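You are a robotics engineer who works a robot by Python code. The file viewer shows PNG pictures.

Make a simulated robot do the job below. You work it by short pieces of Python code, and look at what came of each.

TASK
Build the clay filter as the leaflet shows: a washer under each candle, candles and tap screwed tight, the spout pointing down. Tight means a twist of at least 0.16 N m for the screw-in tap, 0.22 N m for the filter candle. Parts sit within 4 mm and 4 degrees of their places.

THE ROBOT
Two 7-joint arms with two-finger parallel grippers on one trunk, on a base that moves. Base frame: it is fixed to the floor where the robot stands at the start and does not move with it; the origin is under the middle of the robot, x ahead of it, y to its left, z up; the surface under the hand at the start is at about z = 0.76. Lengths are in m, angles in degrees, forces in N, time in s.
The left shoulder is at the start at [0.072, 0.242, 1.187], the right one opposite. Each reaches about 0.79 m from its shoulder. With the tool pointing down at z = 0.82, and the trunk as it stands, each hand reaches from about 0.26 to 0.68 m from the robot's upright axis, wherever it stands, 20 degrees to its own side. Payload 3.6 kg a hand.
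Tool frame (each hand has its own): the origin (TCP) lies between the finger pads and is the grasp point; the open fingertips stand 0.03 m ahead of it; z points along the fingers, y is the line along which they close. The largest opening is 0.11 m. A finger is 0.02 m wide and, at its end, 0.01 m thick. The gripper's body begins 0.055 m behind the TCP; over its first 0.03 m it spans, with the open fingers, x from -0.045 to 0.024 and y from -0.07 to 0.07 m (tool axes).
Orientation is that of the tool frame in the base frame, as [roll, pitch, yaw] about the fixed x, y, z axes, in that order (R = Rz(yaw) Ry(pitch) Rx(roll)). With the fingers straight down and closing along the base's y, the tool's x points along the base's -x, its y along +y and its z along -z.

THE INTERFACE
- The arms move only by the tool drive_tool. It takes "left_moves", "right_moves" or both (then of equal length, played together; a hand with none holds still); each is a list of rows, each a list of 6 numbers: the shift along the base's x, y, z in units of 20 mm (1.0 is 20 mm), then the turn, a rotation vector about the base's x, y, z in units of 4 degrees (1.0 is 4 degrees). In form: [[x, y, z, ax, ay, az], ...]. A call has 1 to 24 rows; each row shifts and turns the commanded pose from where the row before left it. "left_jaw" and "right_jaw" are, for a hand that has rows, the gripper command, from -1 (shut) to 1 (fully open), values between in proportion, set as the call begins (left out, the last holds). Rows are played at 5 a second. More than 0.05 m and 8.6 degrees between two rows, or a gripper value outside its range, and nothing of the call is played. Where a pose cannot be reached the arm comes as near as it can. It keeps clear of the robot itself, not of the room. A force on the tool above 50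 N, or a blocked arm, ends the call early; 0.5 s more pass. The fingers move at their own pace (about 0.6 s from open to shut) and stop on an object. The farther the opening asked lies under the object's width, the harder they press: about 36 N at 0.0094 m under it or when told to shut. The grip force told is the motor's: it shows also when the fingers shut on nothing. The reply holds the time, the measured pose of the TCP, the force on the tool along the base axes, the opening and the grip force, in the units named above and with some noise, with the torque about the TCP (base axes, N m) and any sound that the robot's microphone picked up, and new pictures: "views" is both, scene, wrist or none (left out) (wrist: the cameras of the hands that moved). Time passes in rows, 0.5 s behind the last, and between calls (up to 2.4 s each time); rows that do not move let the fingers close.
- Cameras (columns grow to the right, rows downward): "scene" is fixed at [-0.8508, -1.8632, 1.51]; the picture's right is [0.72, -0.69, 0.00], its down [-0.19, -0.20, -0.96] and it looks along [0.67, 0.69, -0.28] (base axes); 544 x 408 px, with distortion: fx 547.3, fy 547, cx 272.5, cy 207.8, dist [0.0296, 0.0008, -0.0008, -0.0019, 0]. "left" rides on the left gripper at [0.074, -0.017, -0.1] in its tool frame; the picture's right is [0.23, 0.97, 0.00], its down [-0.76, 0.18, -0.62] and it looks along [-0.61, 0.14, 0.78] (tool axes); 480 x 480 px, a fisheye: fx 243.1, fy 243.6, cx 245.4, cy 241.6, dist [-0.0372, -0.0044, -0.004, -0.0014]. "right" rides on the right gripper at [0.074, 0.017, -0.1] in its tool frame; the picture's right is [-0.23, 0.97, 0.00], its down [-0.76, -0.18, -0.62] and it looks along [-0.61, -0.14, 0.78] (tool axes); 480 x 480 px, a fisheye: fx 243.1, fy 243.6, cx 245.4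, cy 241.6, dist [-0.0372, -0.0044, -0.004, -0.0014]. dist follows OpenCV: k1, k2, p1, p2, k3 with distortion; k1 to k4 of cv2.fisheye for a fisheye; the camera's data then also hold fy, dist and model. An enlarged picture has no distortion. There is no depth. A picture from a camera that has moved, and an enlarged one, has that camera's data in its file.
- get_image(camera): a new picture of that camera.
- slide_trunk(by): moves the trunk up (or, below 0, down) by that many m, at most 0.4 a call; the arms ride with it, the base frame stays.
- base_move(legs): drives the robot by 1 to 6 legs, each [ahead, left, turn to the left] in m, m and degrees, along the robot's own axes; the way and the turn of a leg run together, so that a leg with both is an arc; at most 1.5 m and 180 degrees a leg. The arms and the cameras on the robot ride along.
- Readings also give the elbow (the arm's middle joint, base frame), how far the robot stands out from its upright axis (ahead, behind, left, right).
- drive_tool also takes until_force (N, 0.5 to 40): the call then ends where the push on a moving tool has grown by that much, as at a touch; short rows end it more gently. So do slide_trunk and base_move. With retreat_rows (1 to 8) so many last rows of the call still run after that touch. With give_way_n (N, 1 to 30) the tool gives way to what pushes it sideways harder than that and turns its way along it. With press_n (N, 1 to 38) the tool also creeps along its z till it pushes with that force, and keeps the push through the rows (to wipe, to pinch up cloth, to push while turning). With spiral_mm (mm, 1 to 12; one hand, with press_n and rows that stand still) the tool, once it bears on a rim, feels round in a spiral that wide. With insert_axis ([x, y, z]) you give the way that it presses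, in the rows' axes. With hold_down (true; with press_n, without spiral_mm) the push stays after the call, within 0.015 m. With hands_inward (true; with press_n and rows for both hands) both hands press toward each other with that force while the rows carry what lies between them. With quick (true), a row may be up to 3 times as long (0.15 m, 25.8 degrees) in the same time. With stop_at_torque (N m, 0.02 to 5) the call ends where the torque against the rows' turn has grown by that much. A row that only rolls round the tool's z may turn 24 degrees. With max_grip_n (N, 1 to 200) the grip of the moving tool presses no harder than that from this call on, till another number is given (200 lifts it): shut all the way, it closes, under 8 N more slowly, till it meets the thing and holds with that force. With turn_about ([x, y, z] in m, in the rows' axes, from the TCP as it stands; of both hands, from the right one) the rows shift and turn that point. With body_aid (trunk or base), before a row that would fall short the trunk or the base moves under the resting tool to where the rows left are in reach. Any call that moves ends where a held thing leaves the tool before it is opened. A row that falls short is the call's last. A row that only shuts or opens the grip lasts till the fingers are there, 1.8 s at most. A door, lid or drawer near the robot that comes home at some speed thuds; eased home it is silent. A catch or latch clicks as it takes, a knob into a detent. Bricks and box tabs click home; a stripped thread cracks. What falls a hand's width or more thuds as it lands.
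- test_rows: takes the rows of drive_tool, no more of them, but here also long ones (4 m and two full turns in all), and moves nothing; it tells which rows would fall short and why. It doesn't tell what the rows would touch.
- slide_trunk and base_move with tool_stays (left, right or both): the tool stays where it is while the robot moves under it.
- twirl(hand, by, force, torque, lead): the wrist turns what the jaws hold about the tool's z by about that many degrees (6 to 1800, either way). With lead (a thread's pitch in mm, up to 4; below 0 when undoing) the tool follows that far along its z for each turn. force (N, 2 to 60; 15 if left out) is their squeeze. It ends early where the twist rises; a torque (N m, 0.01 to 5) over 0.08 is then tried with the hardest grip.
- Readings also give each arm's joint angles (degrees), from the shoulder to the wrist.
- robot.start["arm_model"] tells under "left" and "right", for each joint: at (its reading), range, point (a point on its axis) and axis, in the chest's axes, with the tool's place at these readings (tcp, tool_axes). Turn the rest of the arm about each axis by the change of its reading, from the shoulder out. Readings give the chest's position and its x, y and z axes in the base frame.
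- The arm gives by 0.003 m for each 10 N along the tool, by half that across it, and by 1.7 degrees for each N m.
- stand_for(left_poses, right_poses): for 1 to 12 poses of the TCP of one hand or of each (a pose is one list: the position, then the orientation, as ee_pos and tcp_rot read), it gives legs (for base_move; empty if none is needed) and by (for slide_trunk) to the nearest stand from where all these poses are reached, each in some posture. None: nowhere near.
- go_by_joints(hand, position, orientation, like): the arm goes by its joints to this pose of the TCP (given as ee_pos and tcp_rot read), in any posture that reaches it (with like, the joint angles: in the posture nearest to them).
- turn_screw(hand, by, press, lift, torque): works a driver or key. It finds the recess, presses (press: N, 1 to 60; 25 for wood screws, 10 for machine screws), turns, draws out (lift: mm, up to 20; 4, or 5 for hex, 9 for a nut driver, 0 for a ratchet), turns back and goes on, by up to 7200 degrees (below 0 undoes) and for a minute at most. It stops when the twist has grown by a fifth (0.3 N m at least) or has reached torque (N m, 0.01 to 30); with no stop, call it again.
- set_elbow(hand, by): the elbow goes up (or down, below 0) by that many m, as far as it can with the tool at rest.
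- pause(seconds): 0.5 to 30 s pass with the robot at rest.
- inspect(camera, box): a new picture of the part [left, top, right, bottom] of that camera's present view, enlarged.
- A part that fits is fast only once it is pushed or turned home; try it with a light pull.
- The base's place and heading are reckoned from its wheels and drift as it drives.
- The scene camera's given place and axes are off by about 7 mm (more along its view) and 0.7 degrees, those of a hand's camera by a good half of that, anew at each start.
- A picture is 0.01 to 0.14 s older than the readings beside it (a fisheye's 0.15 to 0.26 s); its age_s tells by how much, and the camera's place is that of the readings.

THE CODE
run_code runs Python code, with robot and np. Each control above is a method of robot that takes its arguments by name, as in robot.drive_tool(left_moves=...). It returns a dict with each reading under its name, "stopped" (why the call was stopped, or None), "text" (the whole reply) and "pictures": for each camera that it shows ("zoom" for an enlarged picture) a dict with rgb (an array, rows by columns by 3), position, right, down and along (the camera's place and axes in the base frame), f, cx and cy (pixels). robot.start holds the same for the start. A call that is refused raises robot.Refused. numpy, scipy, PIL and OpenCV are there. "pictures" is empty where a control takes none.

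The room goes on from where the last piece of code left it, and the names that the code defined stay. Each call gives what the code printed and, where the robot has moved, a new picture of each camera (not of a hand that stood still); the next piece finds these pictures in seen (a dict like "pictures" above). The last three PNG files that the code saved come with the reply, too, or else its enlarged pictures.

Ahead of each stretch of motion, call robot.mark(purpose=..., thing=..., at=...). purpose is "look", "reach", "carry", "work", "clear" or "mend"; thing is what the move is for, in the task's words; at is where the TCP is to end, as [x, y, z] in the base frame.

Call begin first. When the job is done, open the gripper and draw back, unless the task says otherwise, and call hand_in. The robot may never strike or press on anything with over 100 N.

Request:
begin()

```text
The code runs in /workdir/runs/start0.
t: 0.0
left_ee_pos: [0.4071, -0.0644, 1.1543]
left_tcp_rot: [179.9, 0.0, -180.0]
left_wrist_force: [0.1, 0.1, -0.6]
left_torque: [0.0, 0.01, 0.0]
left_grip_width: 0.1097
left_gripper_force: 0.0
left_joint angles: [129.5, 1.0, -96.9, 85.8, -91.5, 105.0, -131.2]
left_elbow: [0.3409, 0.2179, 1.3438]
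right_ee_pos: [0.3067, -0.363, 1.1081]
right_tcp_rot: [-179.9, 0.0, -179.9]
right_wrist_force: [-0.3, -0.3, 0.2]
right_torque: [0.0, 0.03, 0.03]
right_grip_width: 0.1099
right_gripper_force: 0.0
right_joint angles: [69.8, 86.5, -34.6, 134.7, 163.9, -142.1, 106.1]
right_elbow: [0.1165, -0.5537, 1.1896]
trunk travel left (down, up): [-0.303, 0.46]
robot x, y, heading: [-0.0036, 0.0003, 0.1]
stands out: [0.466, 0.27, 0.297, 0.62]
chest position: [0.0521, -0.001, 1.1893]
chest axes: [[0.9894, 0.0, -0.1454], [0.0, 1.0, 0.0002], [0.1454, -0.0002, 0.9894]]
at 0 s; pictures: scene, right, left
```

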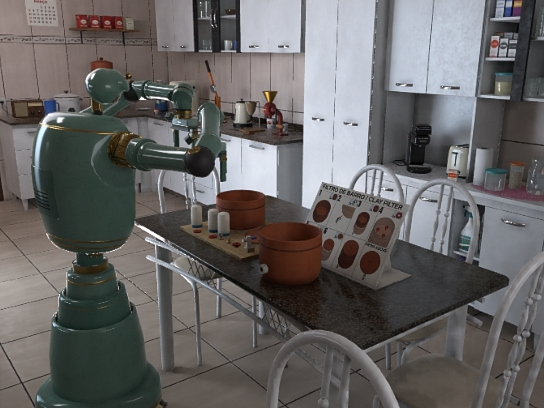

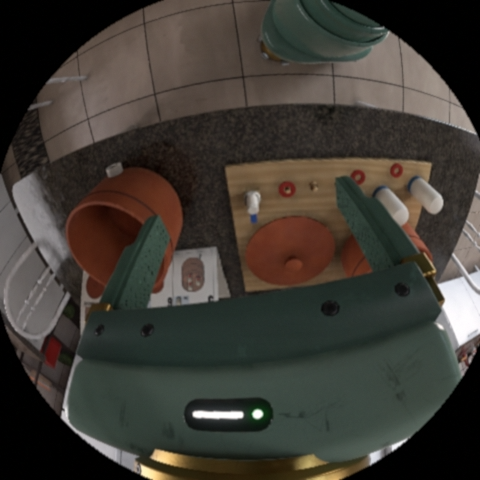

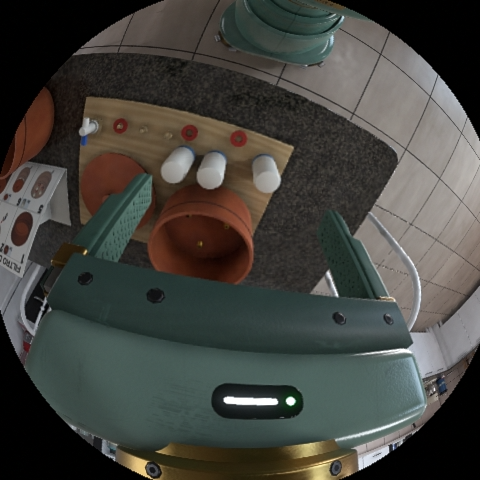

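```python
print(robot.start.keys())
print(robot.start['arm_model'])
for k,v in robot.start['pictures'].items():
    print(k,{a:b for a,b in v.items() if a!='rgb'})
r=robot.inspect(camera='scene',box=[300,175,420,295])
r=robot.inspect(camera='scene',box=[170,180,330,300])
```

```text
dict_keys(['stopped', 'text', 't', 'left_ee_pos', 'left_tcp_rot', 'left_wrist_force', 'left_torque', 'left_grip_width', 'left_gripper_force', 'left_joint angles', 'left_elbow', 'right_ee_pos', 'right_tcp_rot', 'right_wrist_force', 'right_torque', 'right_grip_width', 'right_gripper_force', 'right_joint angles', 'right_elbow', 'trunk travel left (down, up)', 'robot x, y, heading', 'stands out', 'chest position', 'chest axes', 'pictures', 'arm_model'])
{'left': {'at': [129.53, 1.01, -96.94, 85.76, -91.49, 105.01, -131.21], 'range': [[-66.0, 170.0], [-23.0, 147.0], [-147.0, 147.0], [2.0, 144.0], [-164.0, 164.0], [-164.0, 164.0], [-172.0, 172.0]], 'point': [[0.0194, 0.1739, 0.0002], [0.0194, 0.242, 0.0001], [0.0916, 0.2436, 0.0597], [0.2626, 0.2186, 0.1964], [0.2984, 0.1301, 0.2119], [0.3272, -0.0635, 0.2051], [0.3352, -0.0635, 0.1507]], 'axis': [[0.0, -1.0, 0.0002], [-0.6368, 0.0002, 0.7711], [-0.7709, -0.0177, -0.6367], [0.6305, 0.1207, -0.7668], [-0.1472, 0.9885, 0.0346], [0.5719, 0.5705, 0.5894], [-0.1454, 0.0004, 0.9894]], 'slides': [False, False, False, False, False, False, False], 'tcp': [0.3548, -0.0635, 0.0172], 'tool_axes': [[-0.9894, 0.0002, -0.1454], [0.0002, 1.0, -0.0003], [0.1454, -0.0004, -0.9894]]}, 'right': {'at': [69.75, 86.48, -34.62, 134.69, 163.86, -142.14, 106.12], 'range': [[-66.0, 170.0], [-23.0, 147.0], [-147.0, 147.0], [2.0, 144.0], [-164.0, 164.0], [-164.0, 164.0], [-172.0, 172.0]], 'point': [[0.0194, -0.1734, 0.0002], [0.0194, -0.2414, 0.0003], [0.0248, -0.3349, -0.0017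], [0.0612, -0.5518, 0.0105], [0.1289, -0.5048, 0.061], [0.2347, -0.3625, 0.1441], [0.2427, -0.3626, 0.0897]], 'axis': [[0.0, -1.0, 0.0002], [-0.3457, -0.0002, -0.9384], [0.0576, -0.9981, -0.021], [-0.5745, -0.0503, 0.817], [0.54, 0.7268, 0.4245], [0.896, 0.2405, -0.3733], [0.1464, -0.0014, -0.9892]], 'slides': [False, False, False, False, False, False, False], 'tcp': [0.2625, -0.3628, -0.0438], 'tool_axes': [[-0.9892, -0.0009, -0.1464], [-0.0007, 1.0, -0.0015], [0.1464, -0.0014, -0.9892]]}}
scene {'position': array([-0.8508, -1.8632,  1.51  ]), 'right': array([ 0.7211, -0.6929,  0.    ]), 'down': array([-0.1915, -0.1993, -0.961 ]), 'along': array([ 0.6659,  0.693 , -0.2764]), 'f': 547.3, 'cx': 272.5, 'cy': 207.8, 'fy': 547.0, 'dist': array([ 0.0296,  0.0008, -0.0008, -0.0019,  0.    ]), 'model': 'radial', 'age_s': 0.048}
right {'position': array([ 0.2336, -0.3463,  1.2078]), 'right': array([ 0.227 ,  0.9738, -0.001 ]), 'down': array([ 0.7613, -0.1768,  0.6238]), 'along': array([ 0.6074, -0.1424, -0.7816]), 'f': 243.1, 'cx': 245.4, 'cy': 241.6, 'fy': 243.6, 'dist': array([-0.0372, -0.0044, -0.004 , -0.0014]), 'model': 'fisheye', 'age_s': 0.198}
left {'position': array([ 0.3337, -0.0812,  1.2553]), 'right': array([-2.282e-01,  9.736e-01,  1.000e-04]), 'down': array([0.762 , 0.1785, 0.6224]), 'along': array([ 0.606 ,  0.1421, -0.7826]), 'f': 243.1, 'cx': 245.4, 'cy': 241.6, 'fy': 243.6, 'dist': array([-0.0372, -0.0044, -0.004 , -0.0014]), 'model': 'fisheye', 'age_s': 0.195}
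at 0 s; pictures: 002_zoom.png, 003_zoom.png
```

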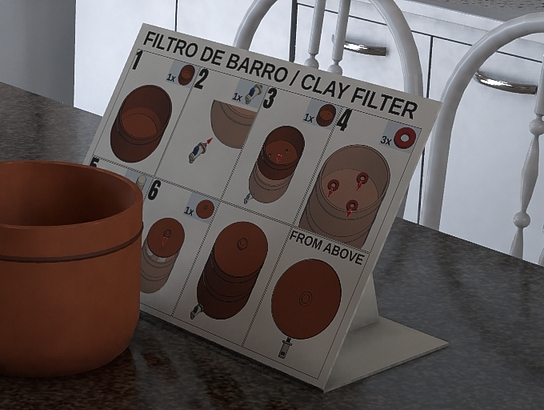

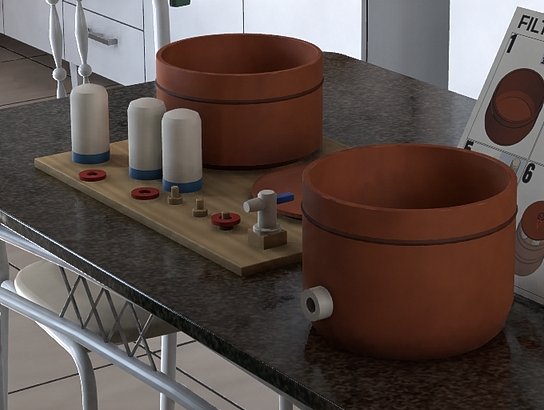

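```python
from PIL import Image
import cv2
def zoom(cam,box,name,scale=2):
    r=robot.inspect(camera=cam,box=box)
    p=r['pictures']['zoom']
    im=Image.fromarray(p['rgb']); im=im.resize((im.width*scale,im.height*scale),Image.BICUBIC); im.save(name)
    return p
z1=zoom('scene',[310,185,370,230],'a.png')
z2=zoom('scene',[345,200,410,255],'b.png')
z3=zoom('scene',[315,228,390,290],'c.png')
print({a:b for a,b in z1.items() if a!='rgb'})
```

```text
{'position': array([-0.8508, -1.8632,  1.51  ]), 'right': array([ 0.7211, -0.6929,  0.    ]), 'down': array([-0.1915, -0.1993, -0.961 ]), 'along': array([ 0.6659,  0.693 , -0.2764]), 'f': 4958.3, 'cx': -339.5, 'cy': 207.3, 'age_s': 0.048}
at 0 s; pictures: a.png, b.png, c.png
```

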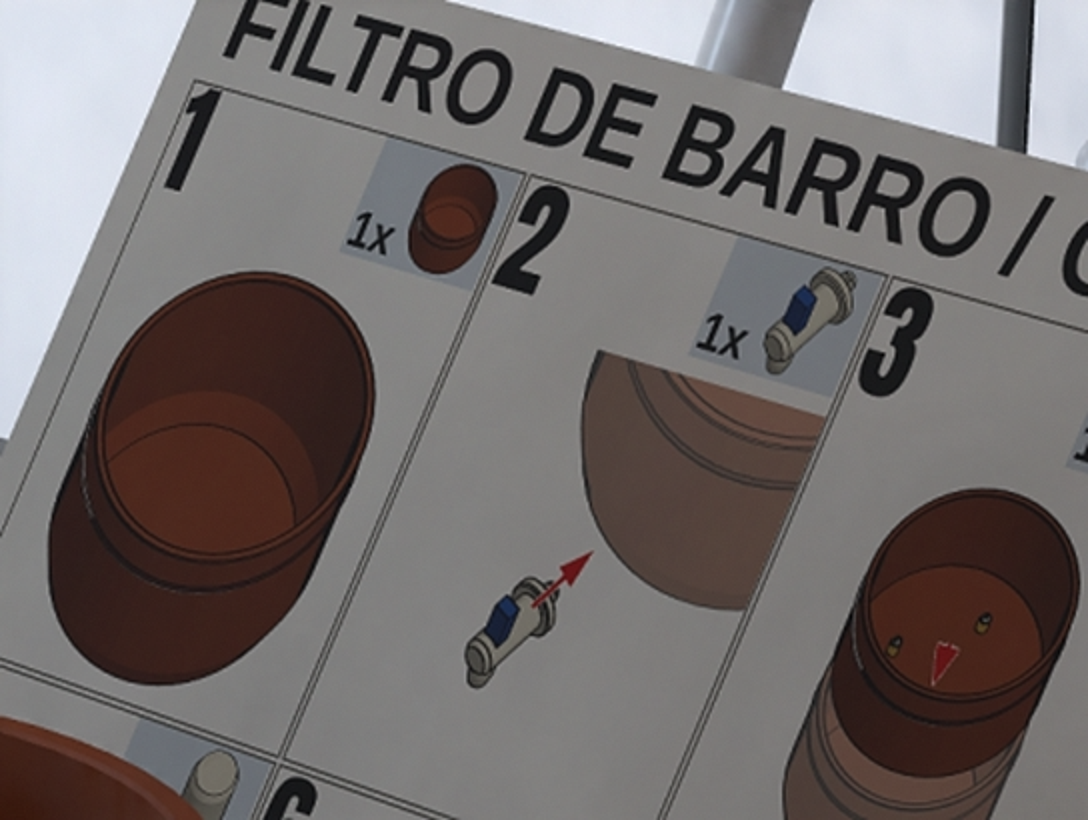

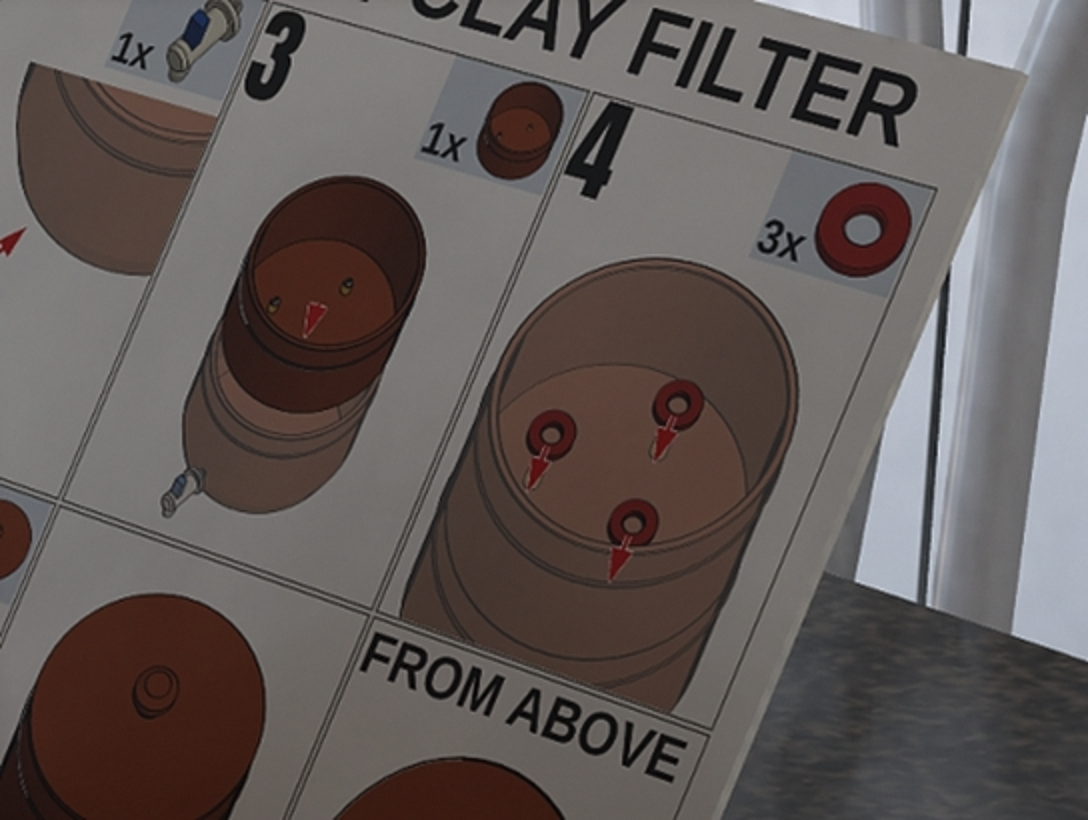

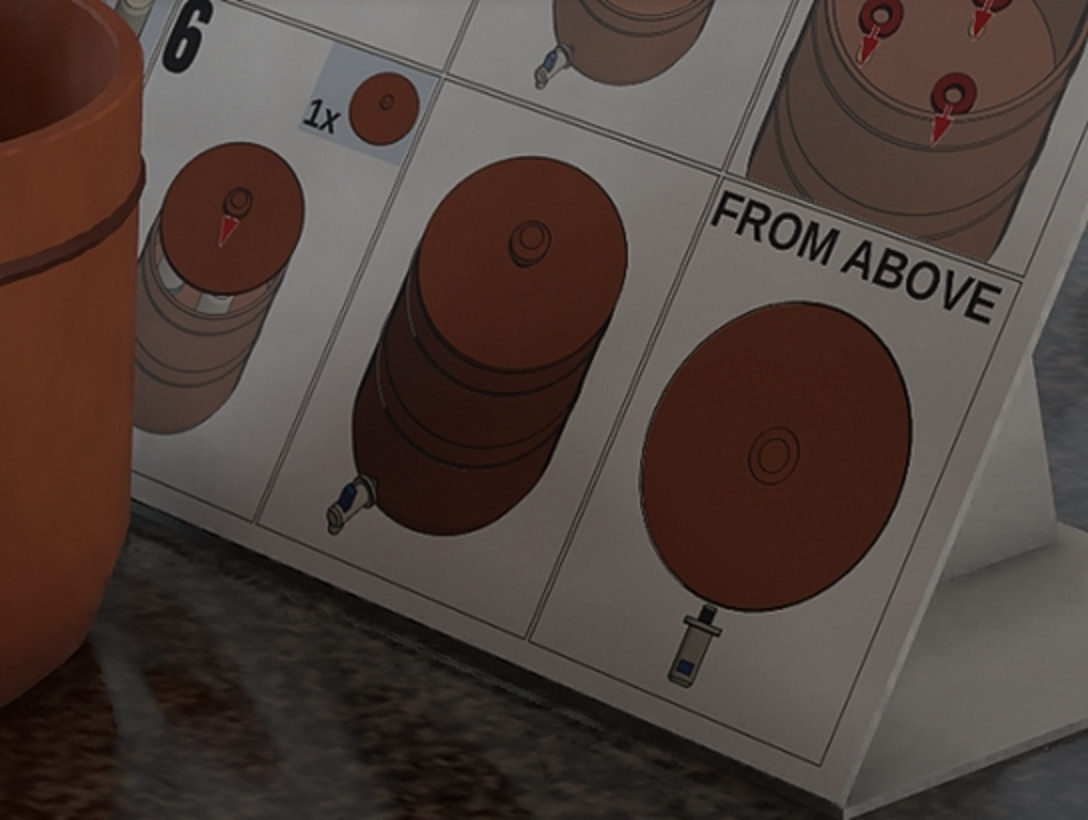

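```python
z4=zoom('scene',[220,222,280,267],'a.png')
z5=zoom('scene',[180,198,245,248],'b.png')
z6=zoom('scene',[245,240,305,285],'c.png')
```

```text
at 0 s; pictures: a.png, b.png, c.png
```

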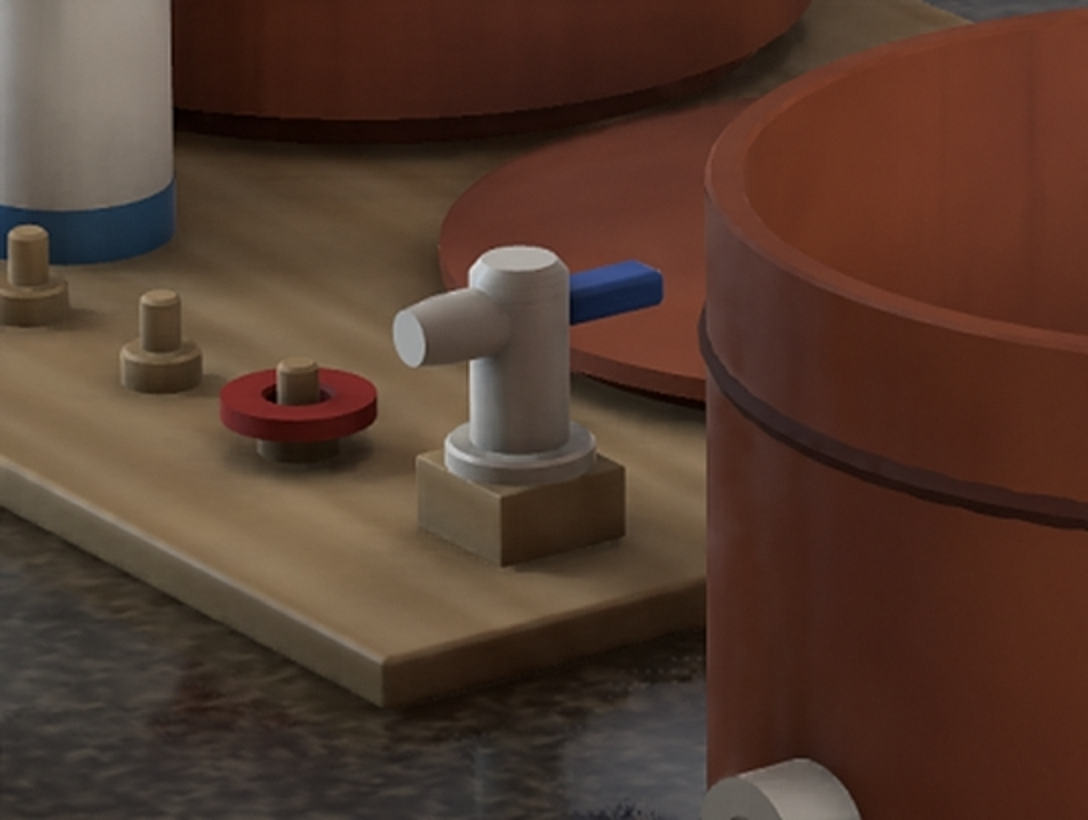

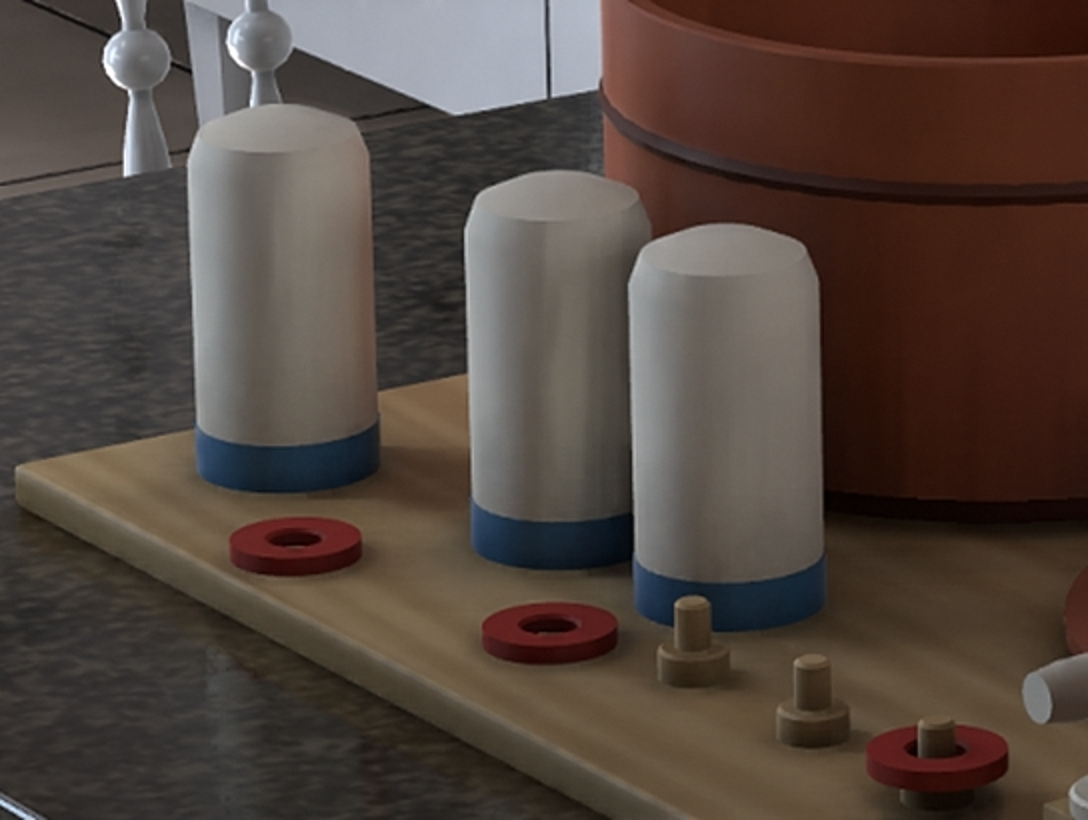

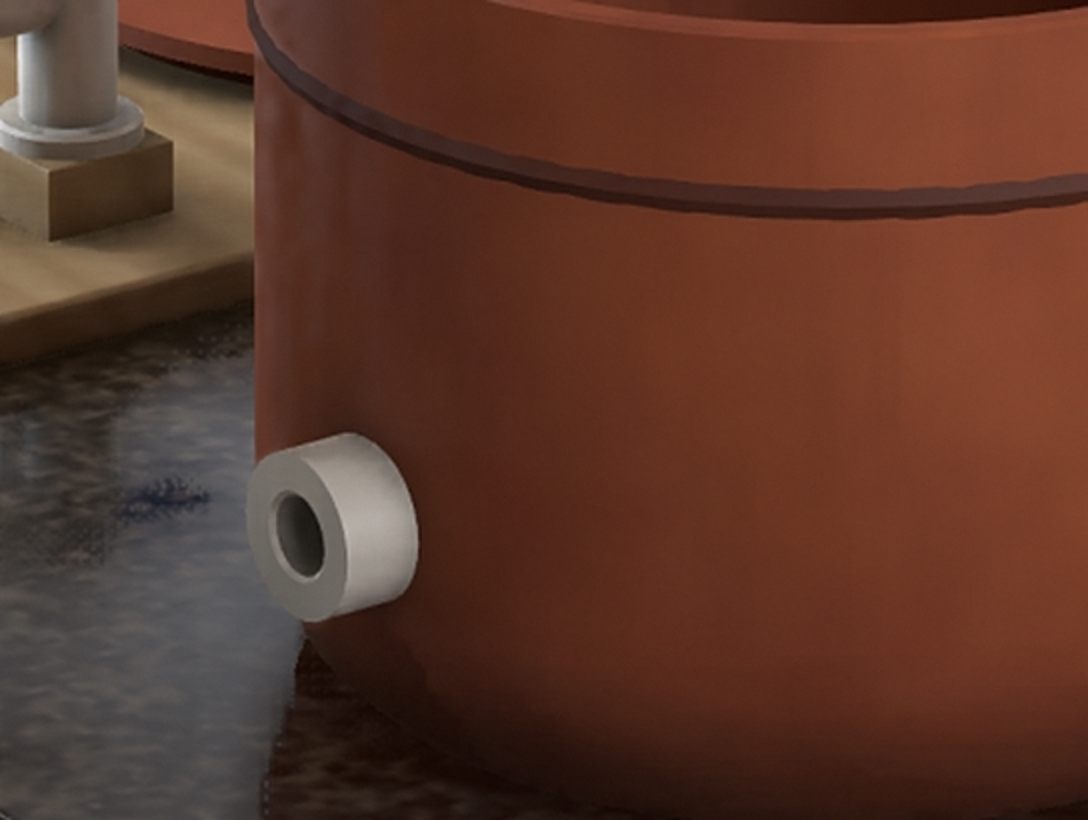

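```python
z7=zoom('right',[220,150,340,290],'a.png')
z8=zoom('right',[60,150,235,320],'b.png')
z9=zoom('left',[135,110,295,290],'c.png')
```

```text
at 0 s; pictures: a.png, b.png, c.png
```

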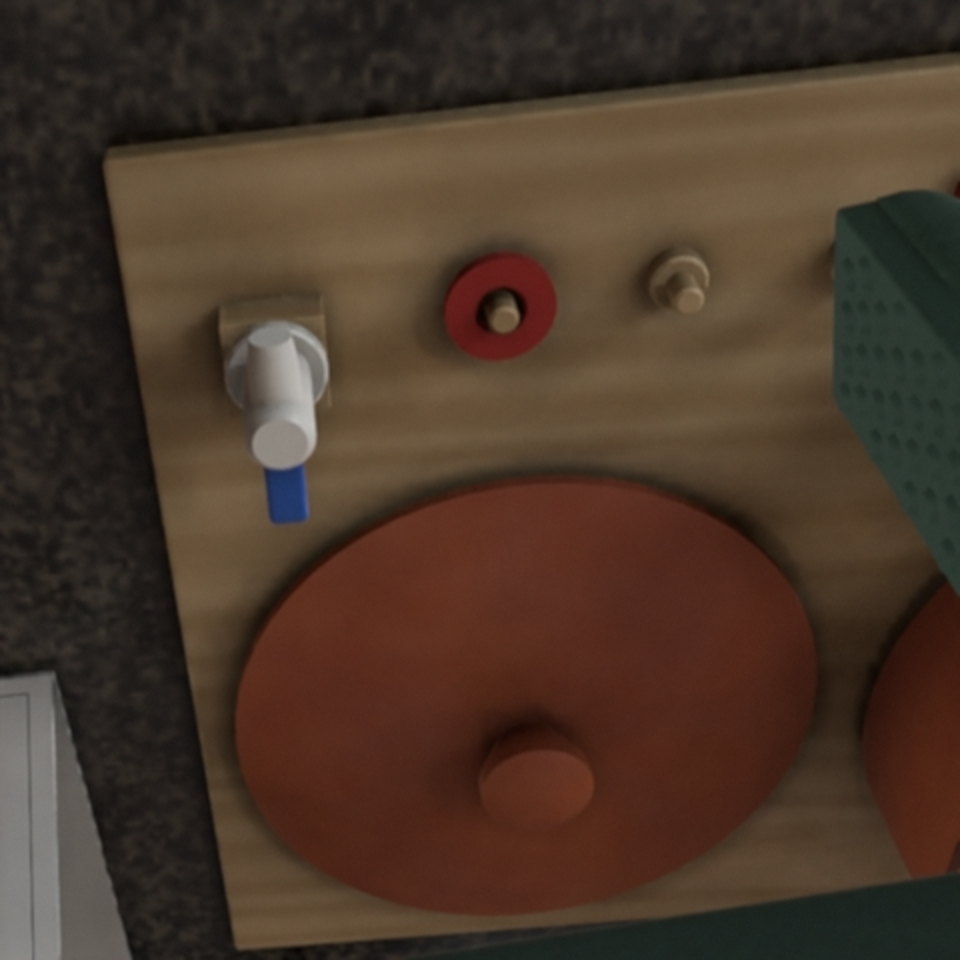

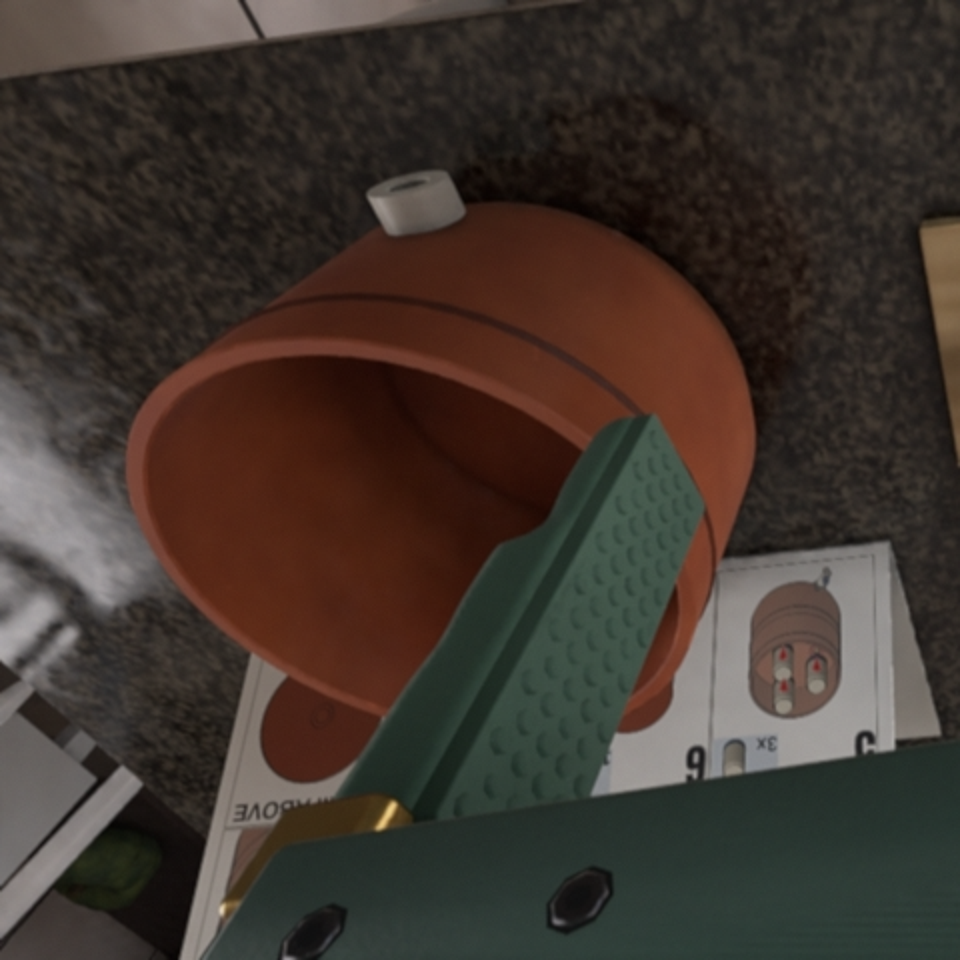

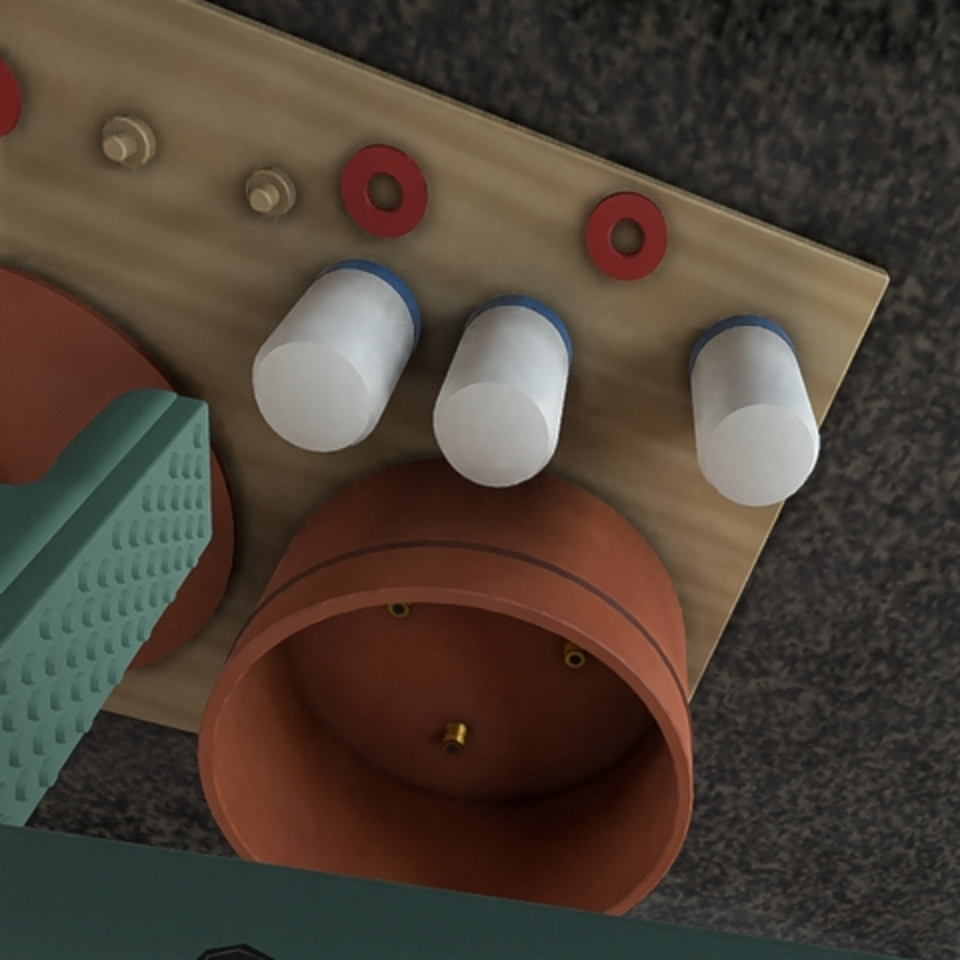

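```python
from scipy.spatial.transform import Rotation as Rot
from scipy.optimize import least_squares
np.set_printoptions(precision=4,suppress=True,linewidth=150)
def ray(p,u,v,s=1):
    u=(u+0.5)/s-0.5; v=(v+0.5)/s-0.5
    fx=p['f']; fy=p.get('fy',fx)
    K=np.array([[fx,0,p['cx']],[0,fy,p['cy']],[0,0,1.]])
    m=p.get('model')
    pt=np.array([[[u,v]]],float)
    if m=='fisheye':
        xd=(u-p['cx'])/fx; yd=(v-p['cy'])/fy; td=np.hypot(xd,yd); k=p['dist']; t=td
        for i in range(30):
            t=td/(1+k[0]*t**2+k[1]*t**4+k[2]*t**6+k[3]*t**8)
        d=np.array([np.sin(t)*xd/td,np.sin(t)*yd/td,np.cos(t)])
    elif m=='radial':
        x,y=cv2.undistortPoints(pt,K,np.array(p['dist']))[0,0]; d=np.array([x,y,1])
    else:
        d=np.array([(u-p['cx'])/fx,(v-p['cy'])/fy,1])
    w=d[0]*np.array(p['right'])+d[1]*np.array(p['down'])+d[2]*np.array(p['along'])
    return np.array(p['position'],float),w/np.linalg.norm(w)
def proj(p,X,s=1):
    X=np.atleast_2d(X)-np.array(p['position'])
    M=np.array([p['right'],p['down'],p['along']]).T
    c=np.linalg.solve(M,X.T).T
    fx=p['f']; fy=p.get('fy',fx); m=p.get('model')
    if m=='fisheye':
        r=np.hypot(c[:,0],c[:,1]); t=np.arctan2(r,c[:,2]); k=p['dist']
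        td=t*(1+k[0]*t**2+k[1]*t**4+k[2]*t**6+k[3]*t**8)
        x=td*c[:,0]/r; y=td*c[:,1]/r
    else:
        x=c[:,0]/c[:,2]; y=c[:,1]/c[:,2]
        if m=='radial':
            k1,k2,p1,p2,k3=p['dist']; r2=x*x+y*y; g=1+k1*r2+k2*r2**2+k3*r2**3
            x,y=x*g+2*p1*x*y+p2*(r2+2*x*x), y*g+p1*(r2+2*y*y)+2*p2*x*y
    uv=np.stack([fx*x+p['cx'],fy*y+p['cy']],1)
    return (uv+0.5)*s-0.5
def onz(p,u,v,z,s=2):
    o,d=ray(p,u,v,s); return o+d*(z-o[2])/d[2]
def tri(*obs):
    A=np.zeros((3,3));b=np.zeros(3);R=[]
    for ob in obs:
        o,d=ray(*ob) ; R.append((o,d)); P=np.eye(3)-np.outer(d,d);A+=P;b+=P@o
    X=np.linalg.solve(A,b)
    return X,[round(float(np.linalg.norm(np.cross(X-o,d))),4) for o,d in R]
for z in (z7,z8,z9): print({a:b for a,b in z.items() if a!='rgb'})
z10=zoom('left',[60,90,160,190],'a.png')
print('peg1 top',tri((z4,297,365,2),(z7,504,318,2)))
print('peg2 top',tri((z4,160,297,2),(z7,689,298,2)),tri((z4,160,297,2),(z9,116,148,2)),tri((z7,689,298,2),(z9,116,148,2)))
print('tap top',tri((z4,519,259,2),(z7,280,443,2)))
print('wA',tri((z5,550,623,2),(z9,383,192,2)))
print('wB',tri((z5,295,537,2),(z9,626,237,2)))
print('board corner',tri((z5,17,468,2),(z9,888,277,2)), tri((z4,385,662,2),(z7,105,157,2)))
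print('socket',tri((z6,297,535,2),(z8,408,185,2)))
print('candles',tri((z5,724,236,2),(z9,311,396,2)),tri((z5,557,183,2),(z9,496,434,2)),tri((z5,279,116,2),(z9,760,456,2)))
```

```text
{'position': array([ 0.2336, -0.3463,  1.2078]), 'right': array([ 0.227 ,  0.9738, -0.001 ]), 'down': array([ 0.7613, -0.1768,  0.6238]), 'along': array([ 0.6074, -0.1424, -0.7816]), 'f': 752.0, 'cx': 116.5, 'cy': 318.6, 'age_s': 0.198}
{'position': array([ 0.2336, -0.3463,  1.2078]), 'right': array([ 0.227 ,  0.9738, -0.001 ]), 'down': array([ 0.7613, -0.1768,  0.6238]), 'along': array([ 0.6074, -0.1424, -0.7816]), 'f': 460.5, 'cx': 499.6, 'cy': 260.1, 'age_s': 0.198}
{'position': array([ 0.3337, -0.0812,  1.2553]), 'right': array([-0.2282,  0.9736,  0.0001]), 'down': array([0.762 , 0.1785, 0.6224]), 'along': array([ 0.606 ,  0.1421, -0.7826]), 'f': 538.0, 'cx': 328.9, 'cy': 361.7, 'age_s': 0.195}
peg1 top (array([ 0.45  , -0.3121,  0.7919]), [0.0048, 0.0048])
peg2 top (array([ 0.4565, -0.2576,  0.7917]), [0.0045, 0.0045]) (array([ 0.4569, -0.2605,  0.7939]), [0.007, 0.007]) (array([ 0.4596, -0.2617,  0.7988]), [0.0024, 0.0024])
tap top (array([ 0.452 , -0.3826,  0.8338]), [0.0051, 0.0051])
wA (array([ 0.453 , -0.1626,  0.7795]), [0.007, 0.007])
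wB (array([ 0.4476, -0.0633,  0.7788]), [0.007, 0.007])
board corner (array([0.4398, 0.0506, 0.7715]), [0.0068, 0.0068]) (array([ 0.3825, -0.4189,  0.7717]), [0.0047, 0.0047])
socket (array([ 0.301 , -0.6182,  0.8118]), [0.0057, 0.0057])
candles (array([ 0.5052, -0.1677,  0.8713]), [0.0054, 0.0054]) (array([ 0.5049, -0.1001,  0.8706]), [0.0051, 0.0051]) (array([ 0.4907, -0.0008,  0.8704]), [0.0055, 0.0055])
at 0 s; pictures: a.png
```

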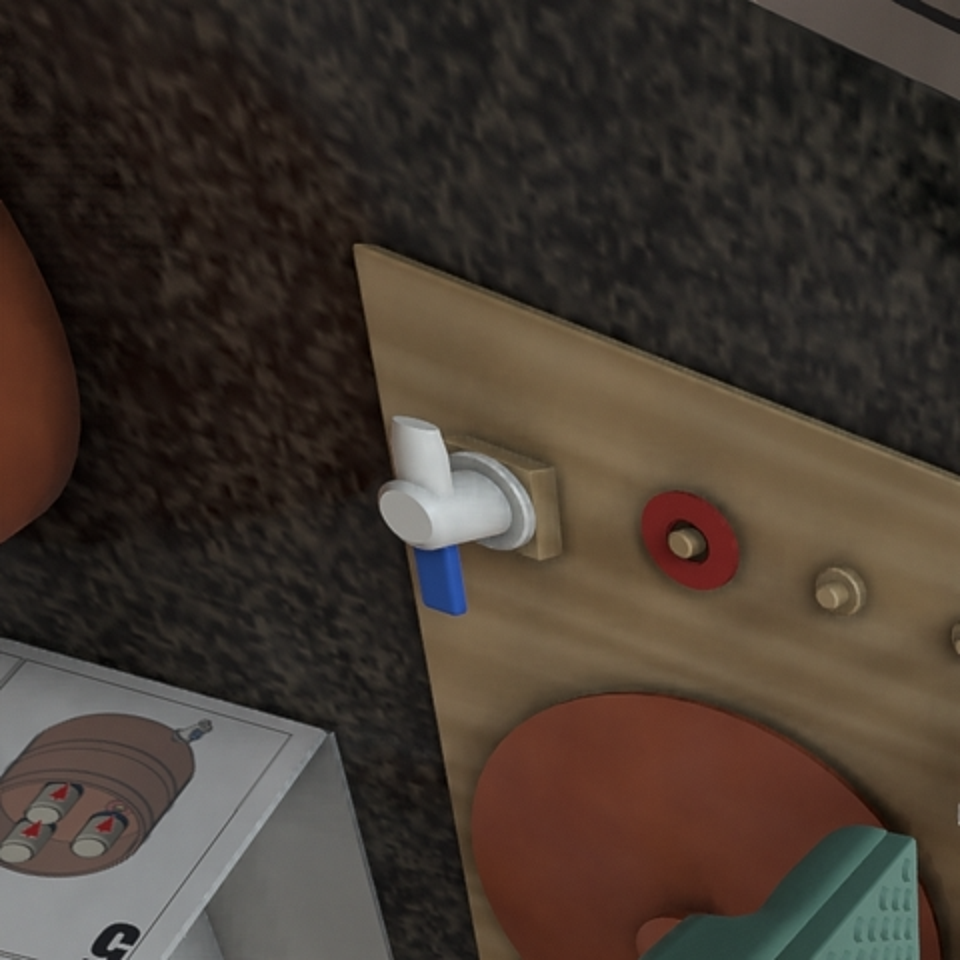

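```python
z11=zoom('scene',[155,80,235,150],'a.png')
z12=zoom('scene',[175,120,255,190],'b.png')
z13=zoom('scene',[205,182,277,236],'c.png')
```

```text
at 0 s; pictures: a.png, b.png, c.png
```

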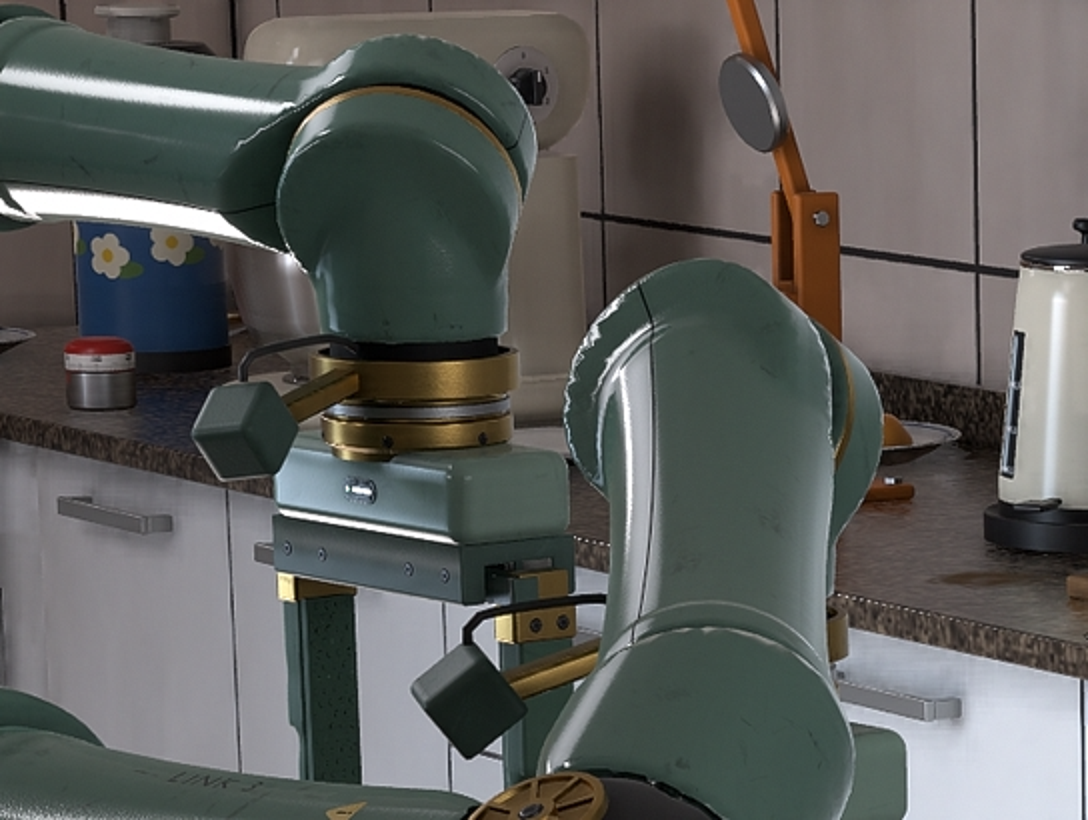

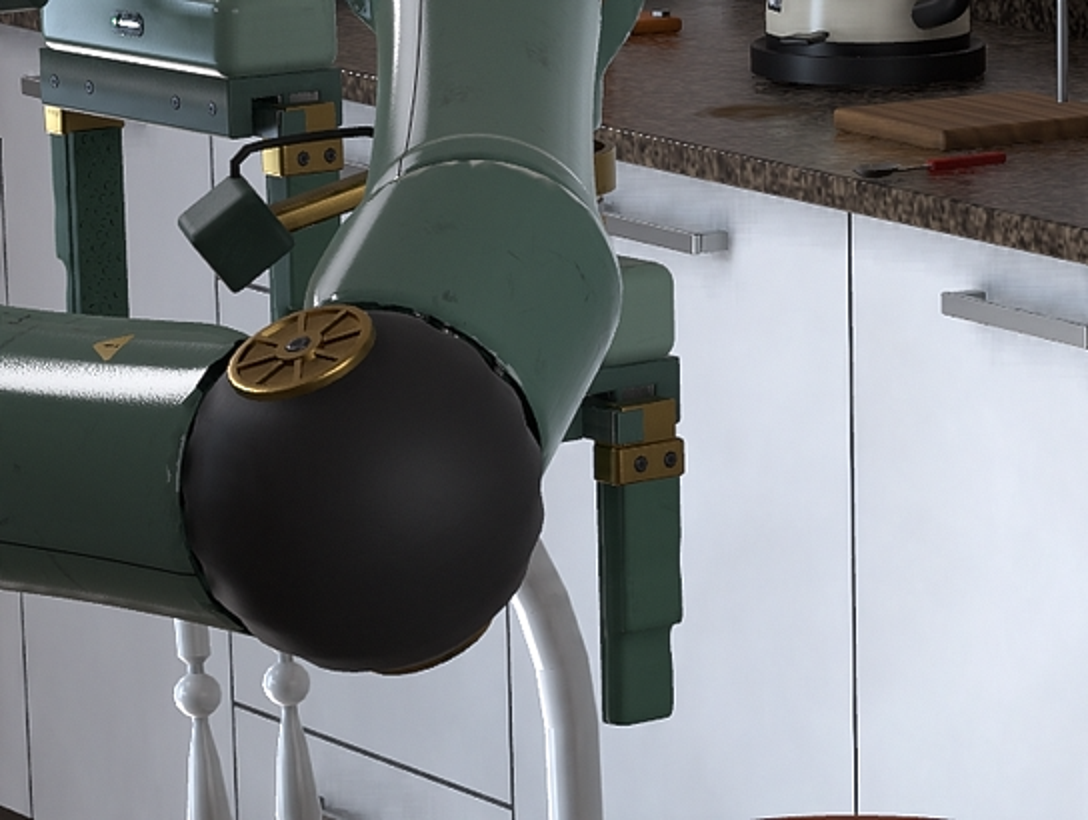

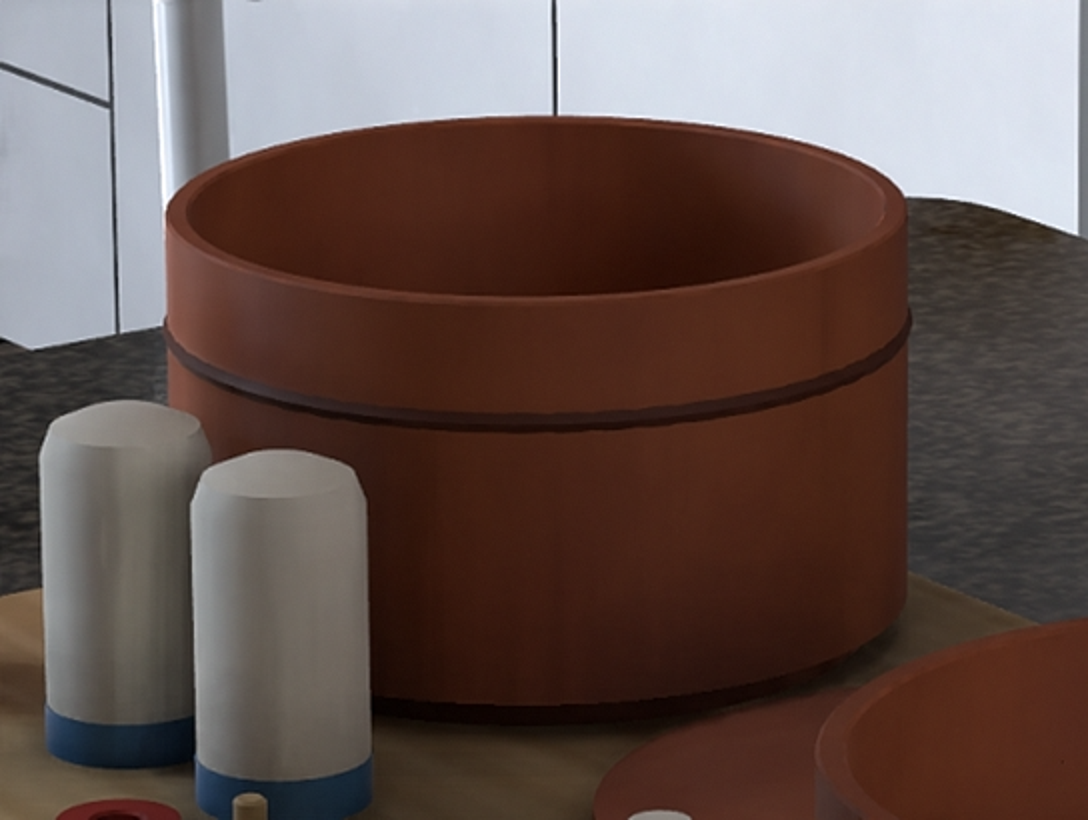

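```python
z14=zoom('scene',[245,215,340,290],'a.png')
z15=zoom('scene',[20,180,330,408],'b.png')
z16=zoom('right',[40,0,400,200],'c.png')
```

```text
at 0 s; pictures: a.png, b.png, c.png
```

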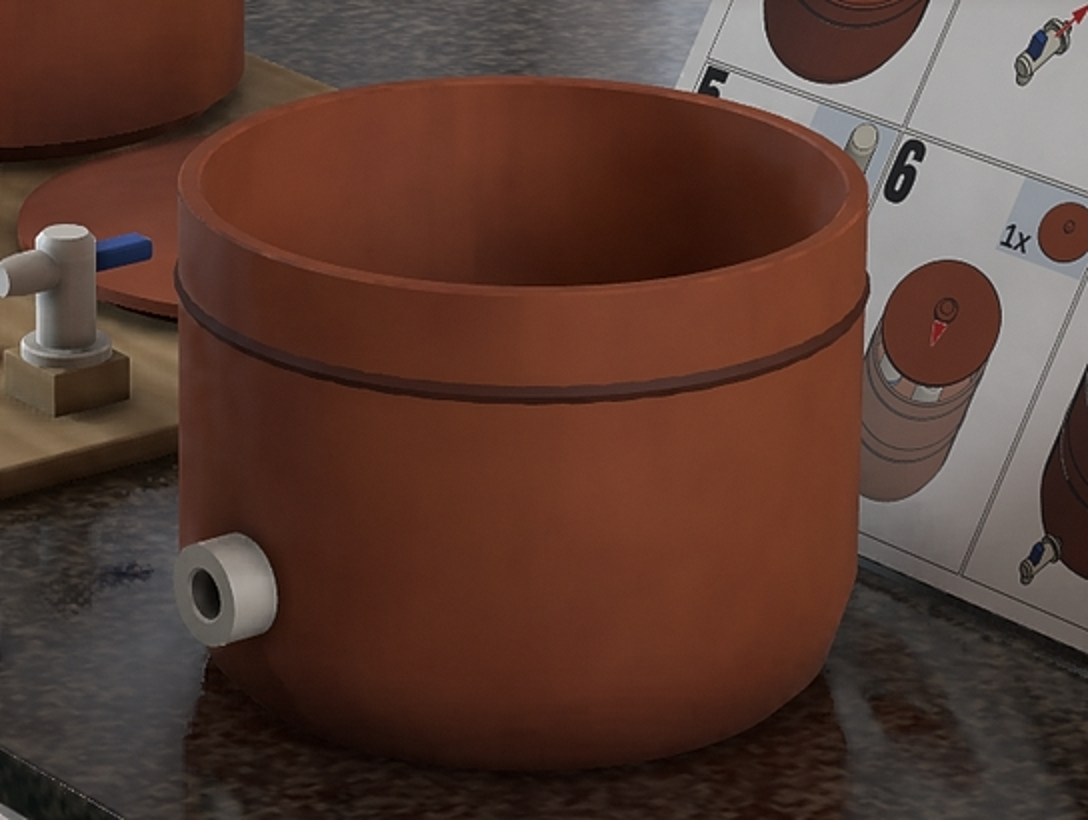

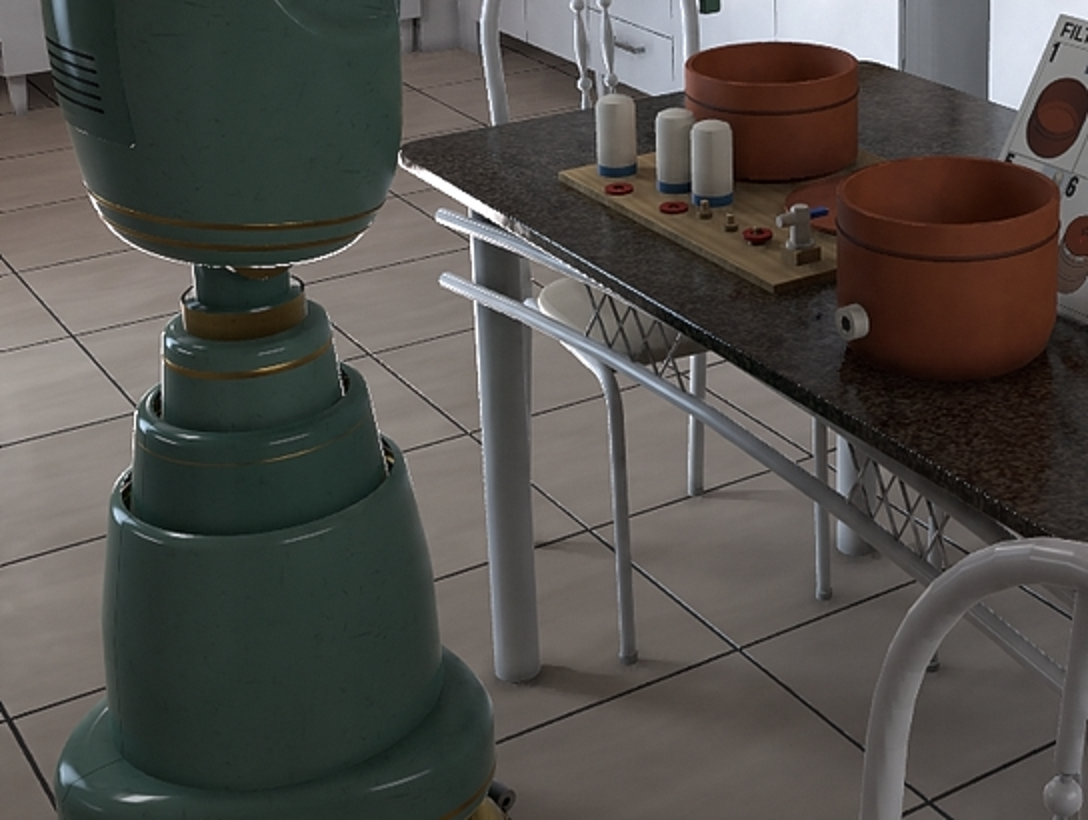

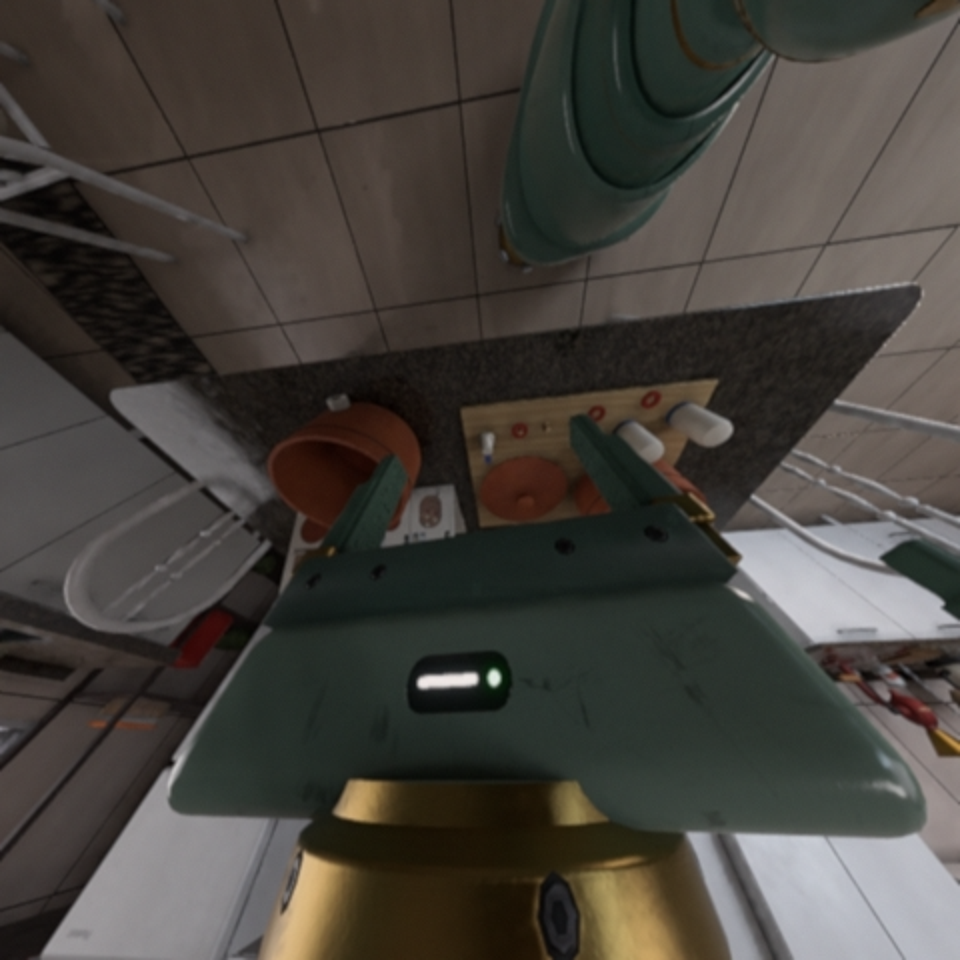

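```python
from PIL import ImageDraw
def pose(r,h):
    return np.array(r[h+'_ee_pos'],float),Rot.from_euler('xyz',r[h+'_tcp_rot'],degrees=True).as_matrix()
def draw(p,pts,name,s=2,col=(0,255,0),rad=3,lines=None):
    im=Image.fromarray(p['rgb']); im=im.resize((im.width*s,im.height*s),Image.BICUBIC); d=ImageDraw.Draw(im)
    if pts is not None:
      for u,v in proj(p,pts,s):
        d.ellipse([u-rad,v-rad,u+rad,v+rad],outline=col)
    for L in (lines or []):
        q=proj(p,L,s); d.line([tuple(a) for a in q],fill=col)
    im.save(name)
r0=robot.start
def tips(r,h):
    P,R=pose(r,h); w=r[h+'_grip_width']/2
    return np.array([P+R@np.array([x,y,0.03]) for y in(-w,w) for x in (0.01,-0.01)])
zr=zoom('right',[130,130,370,300],'a.png'); draw(zr,tips(r0,'right'),'a.png')
zl=zoom('left',[120,130,360,300],'b.png'); draw(zl,tips(r0,'left'),'b.png')
draw(z12,np.vstack([tips(r0,'right'),r0['pictures']['right']['position']]),'c.png')
print(proj(zr,tips(r0,'right'),2),proj(zl,tips(r0,'left'),2),proj(z12,tips(r0,'right'),2))
print(robot.get_image(camera='scene').keys())
```

```text
[[162.0529 488.8179]
 [206.7105 571.846 ]
 [764.1454 359.2239]
 [763.6353 461.8531]] [[204.011  359.9182]
 [204.2096 461.6535]
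 [799.5944 488.2084]
 [755.5398 570.7894]] [[625.1768 712.3792]
 [677.9645 701.636 ]
 [398.6831 653.7273]
 [450.9671 643.7944]]
dict_keys(['stopped', 'text', 'taken', 'pictures'])
at 0 s; pictures: a.png, b.png, c.png
```

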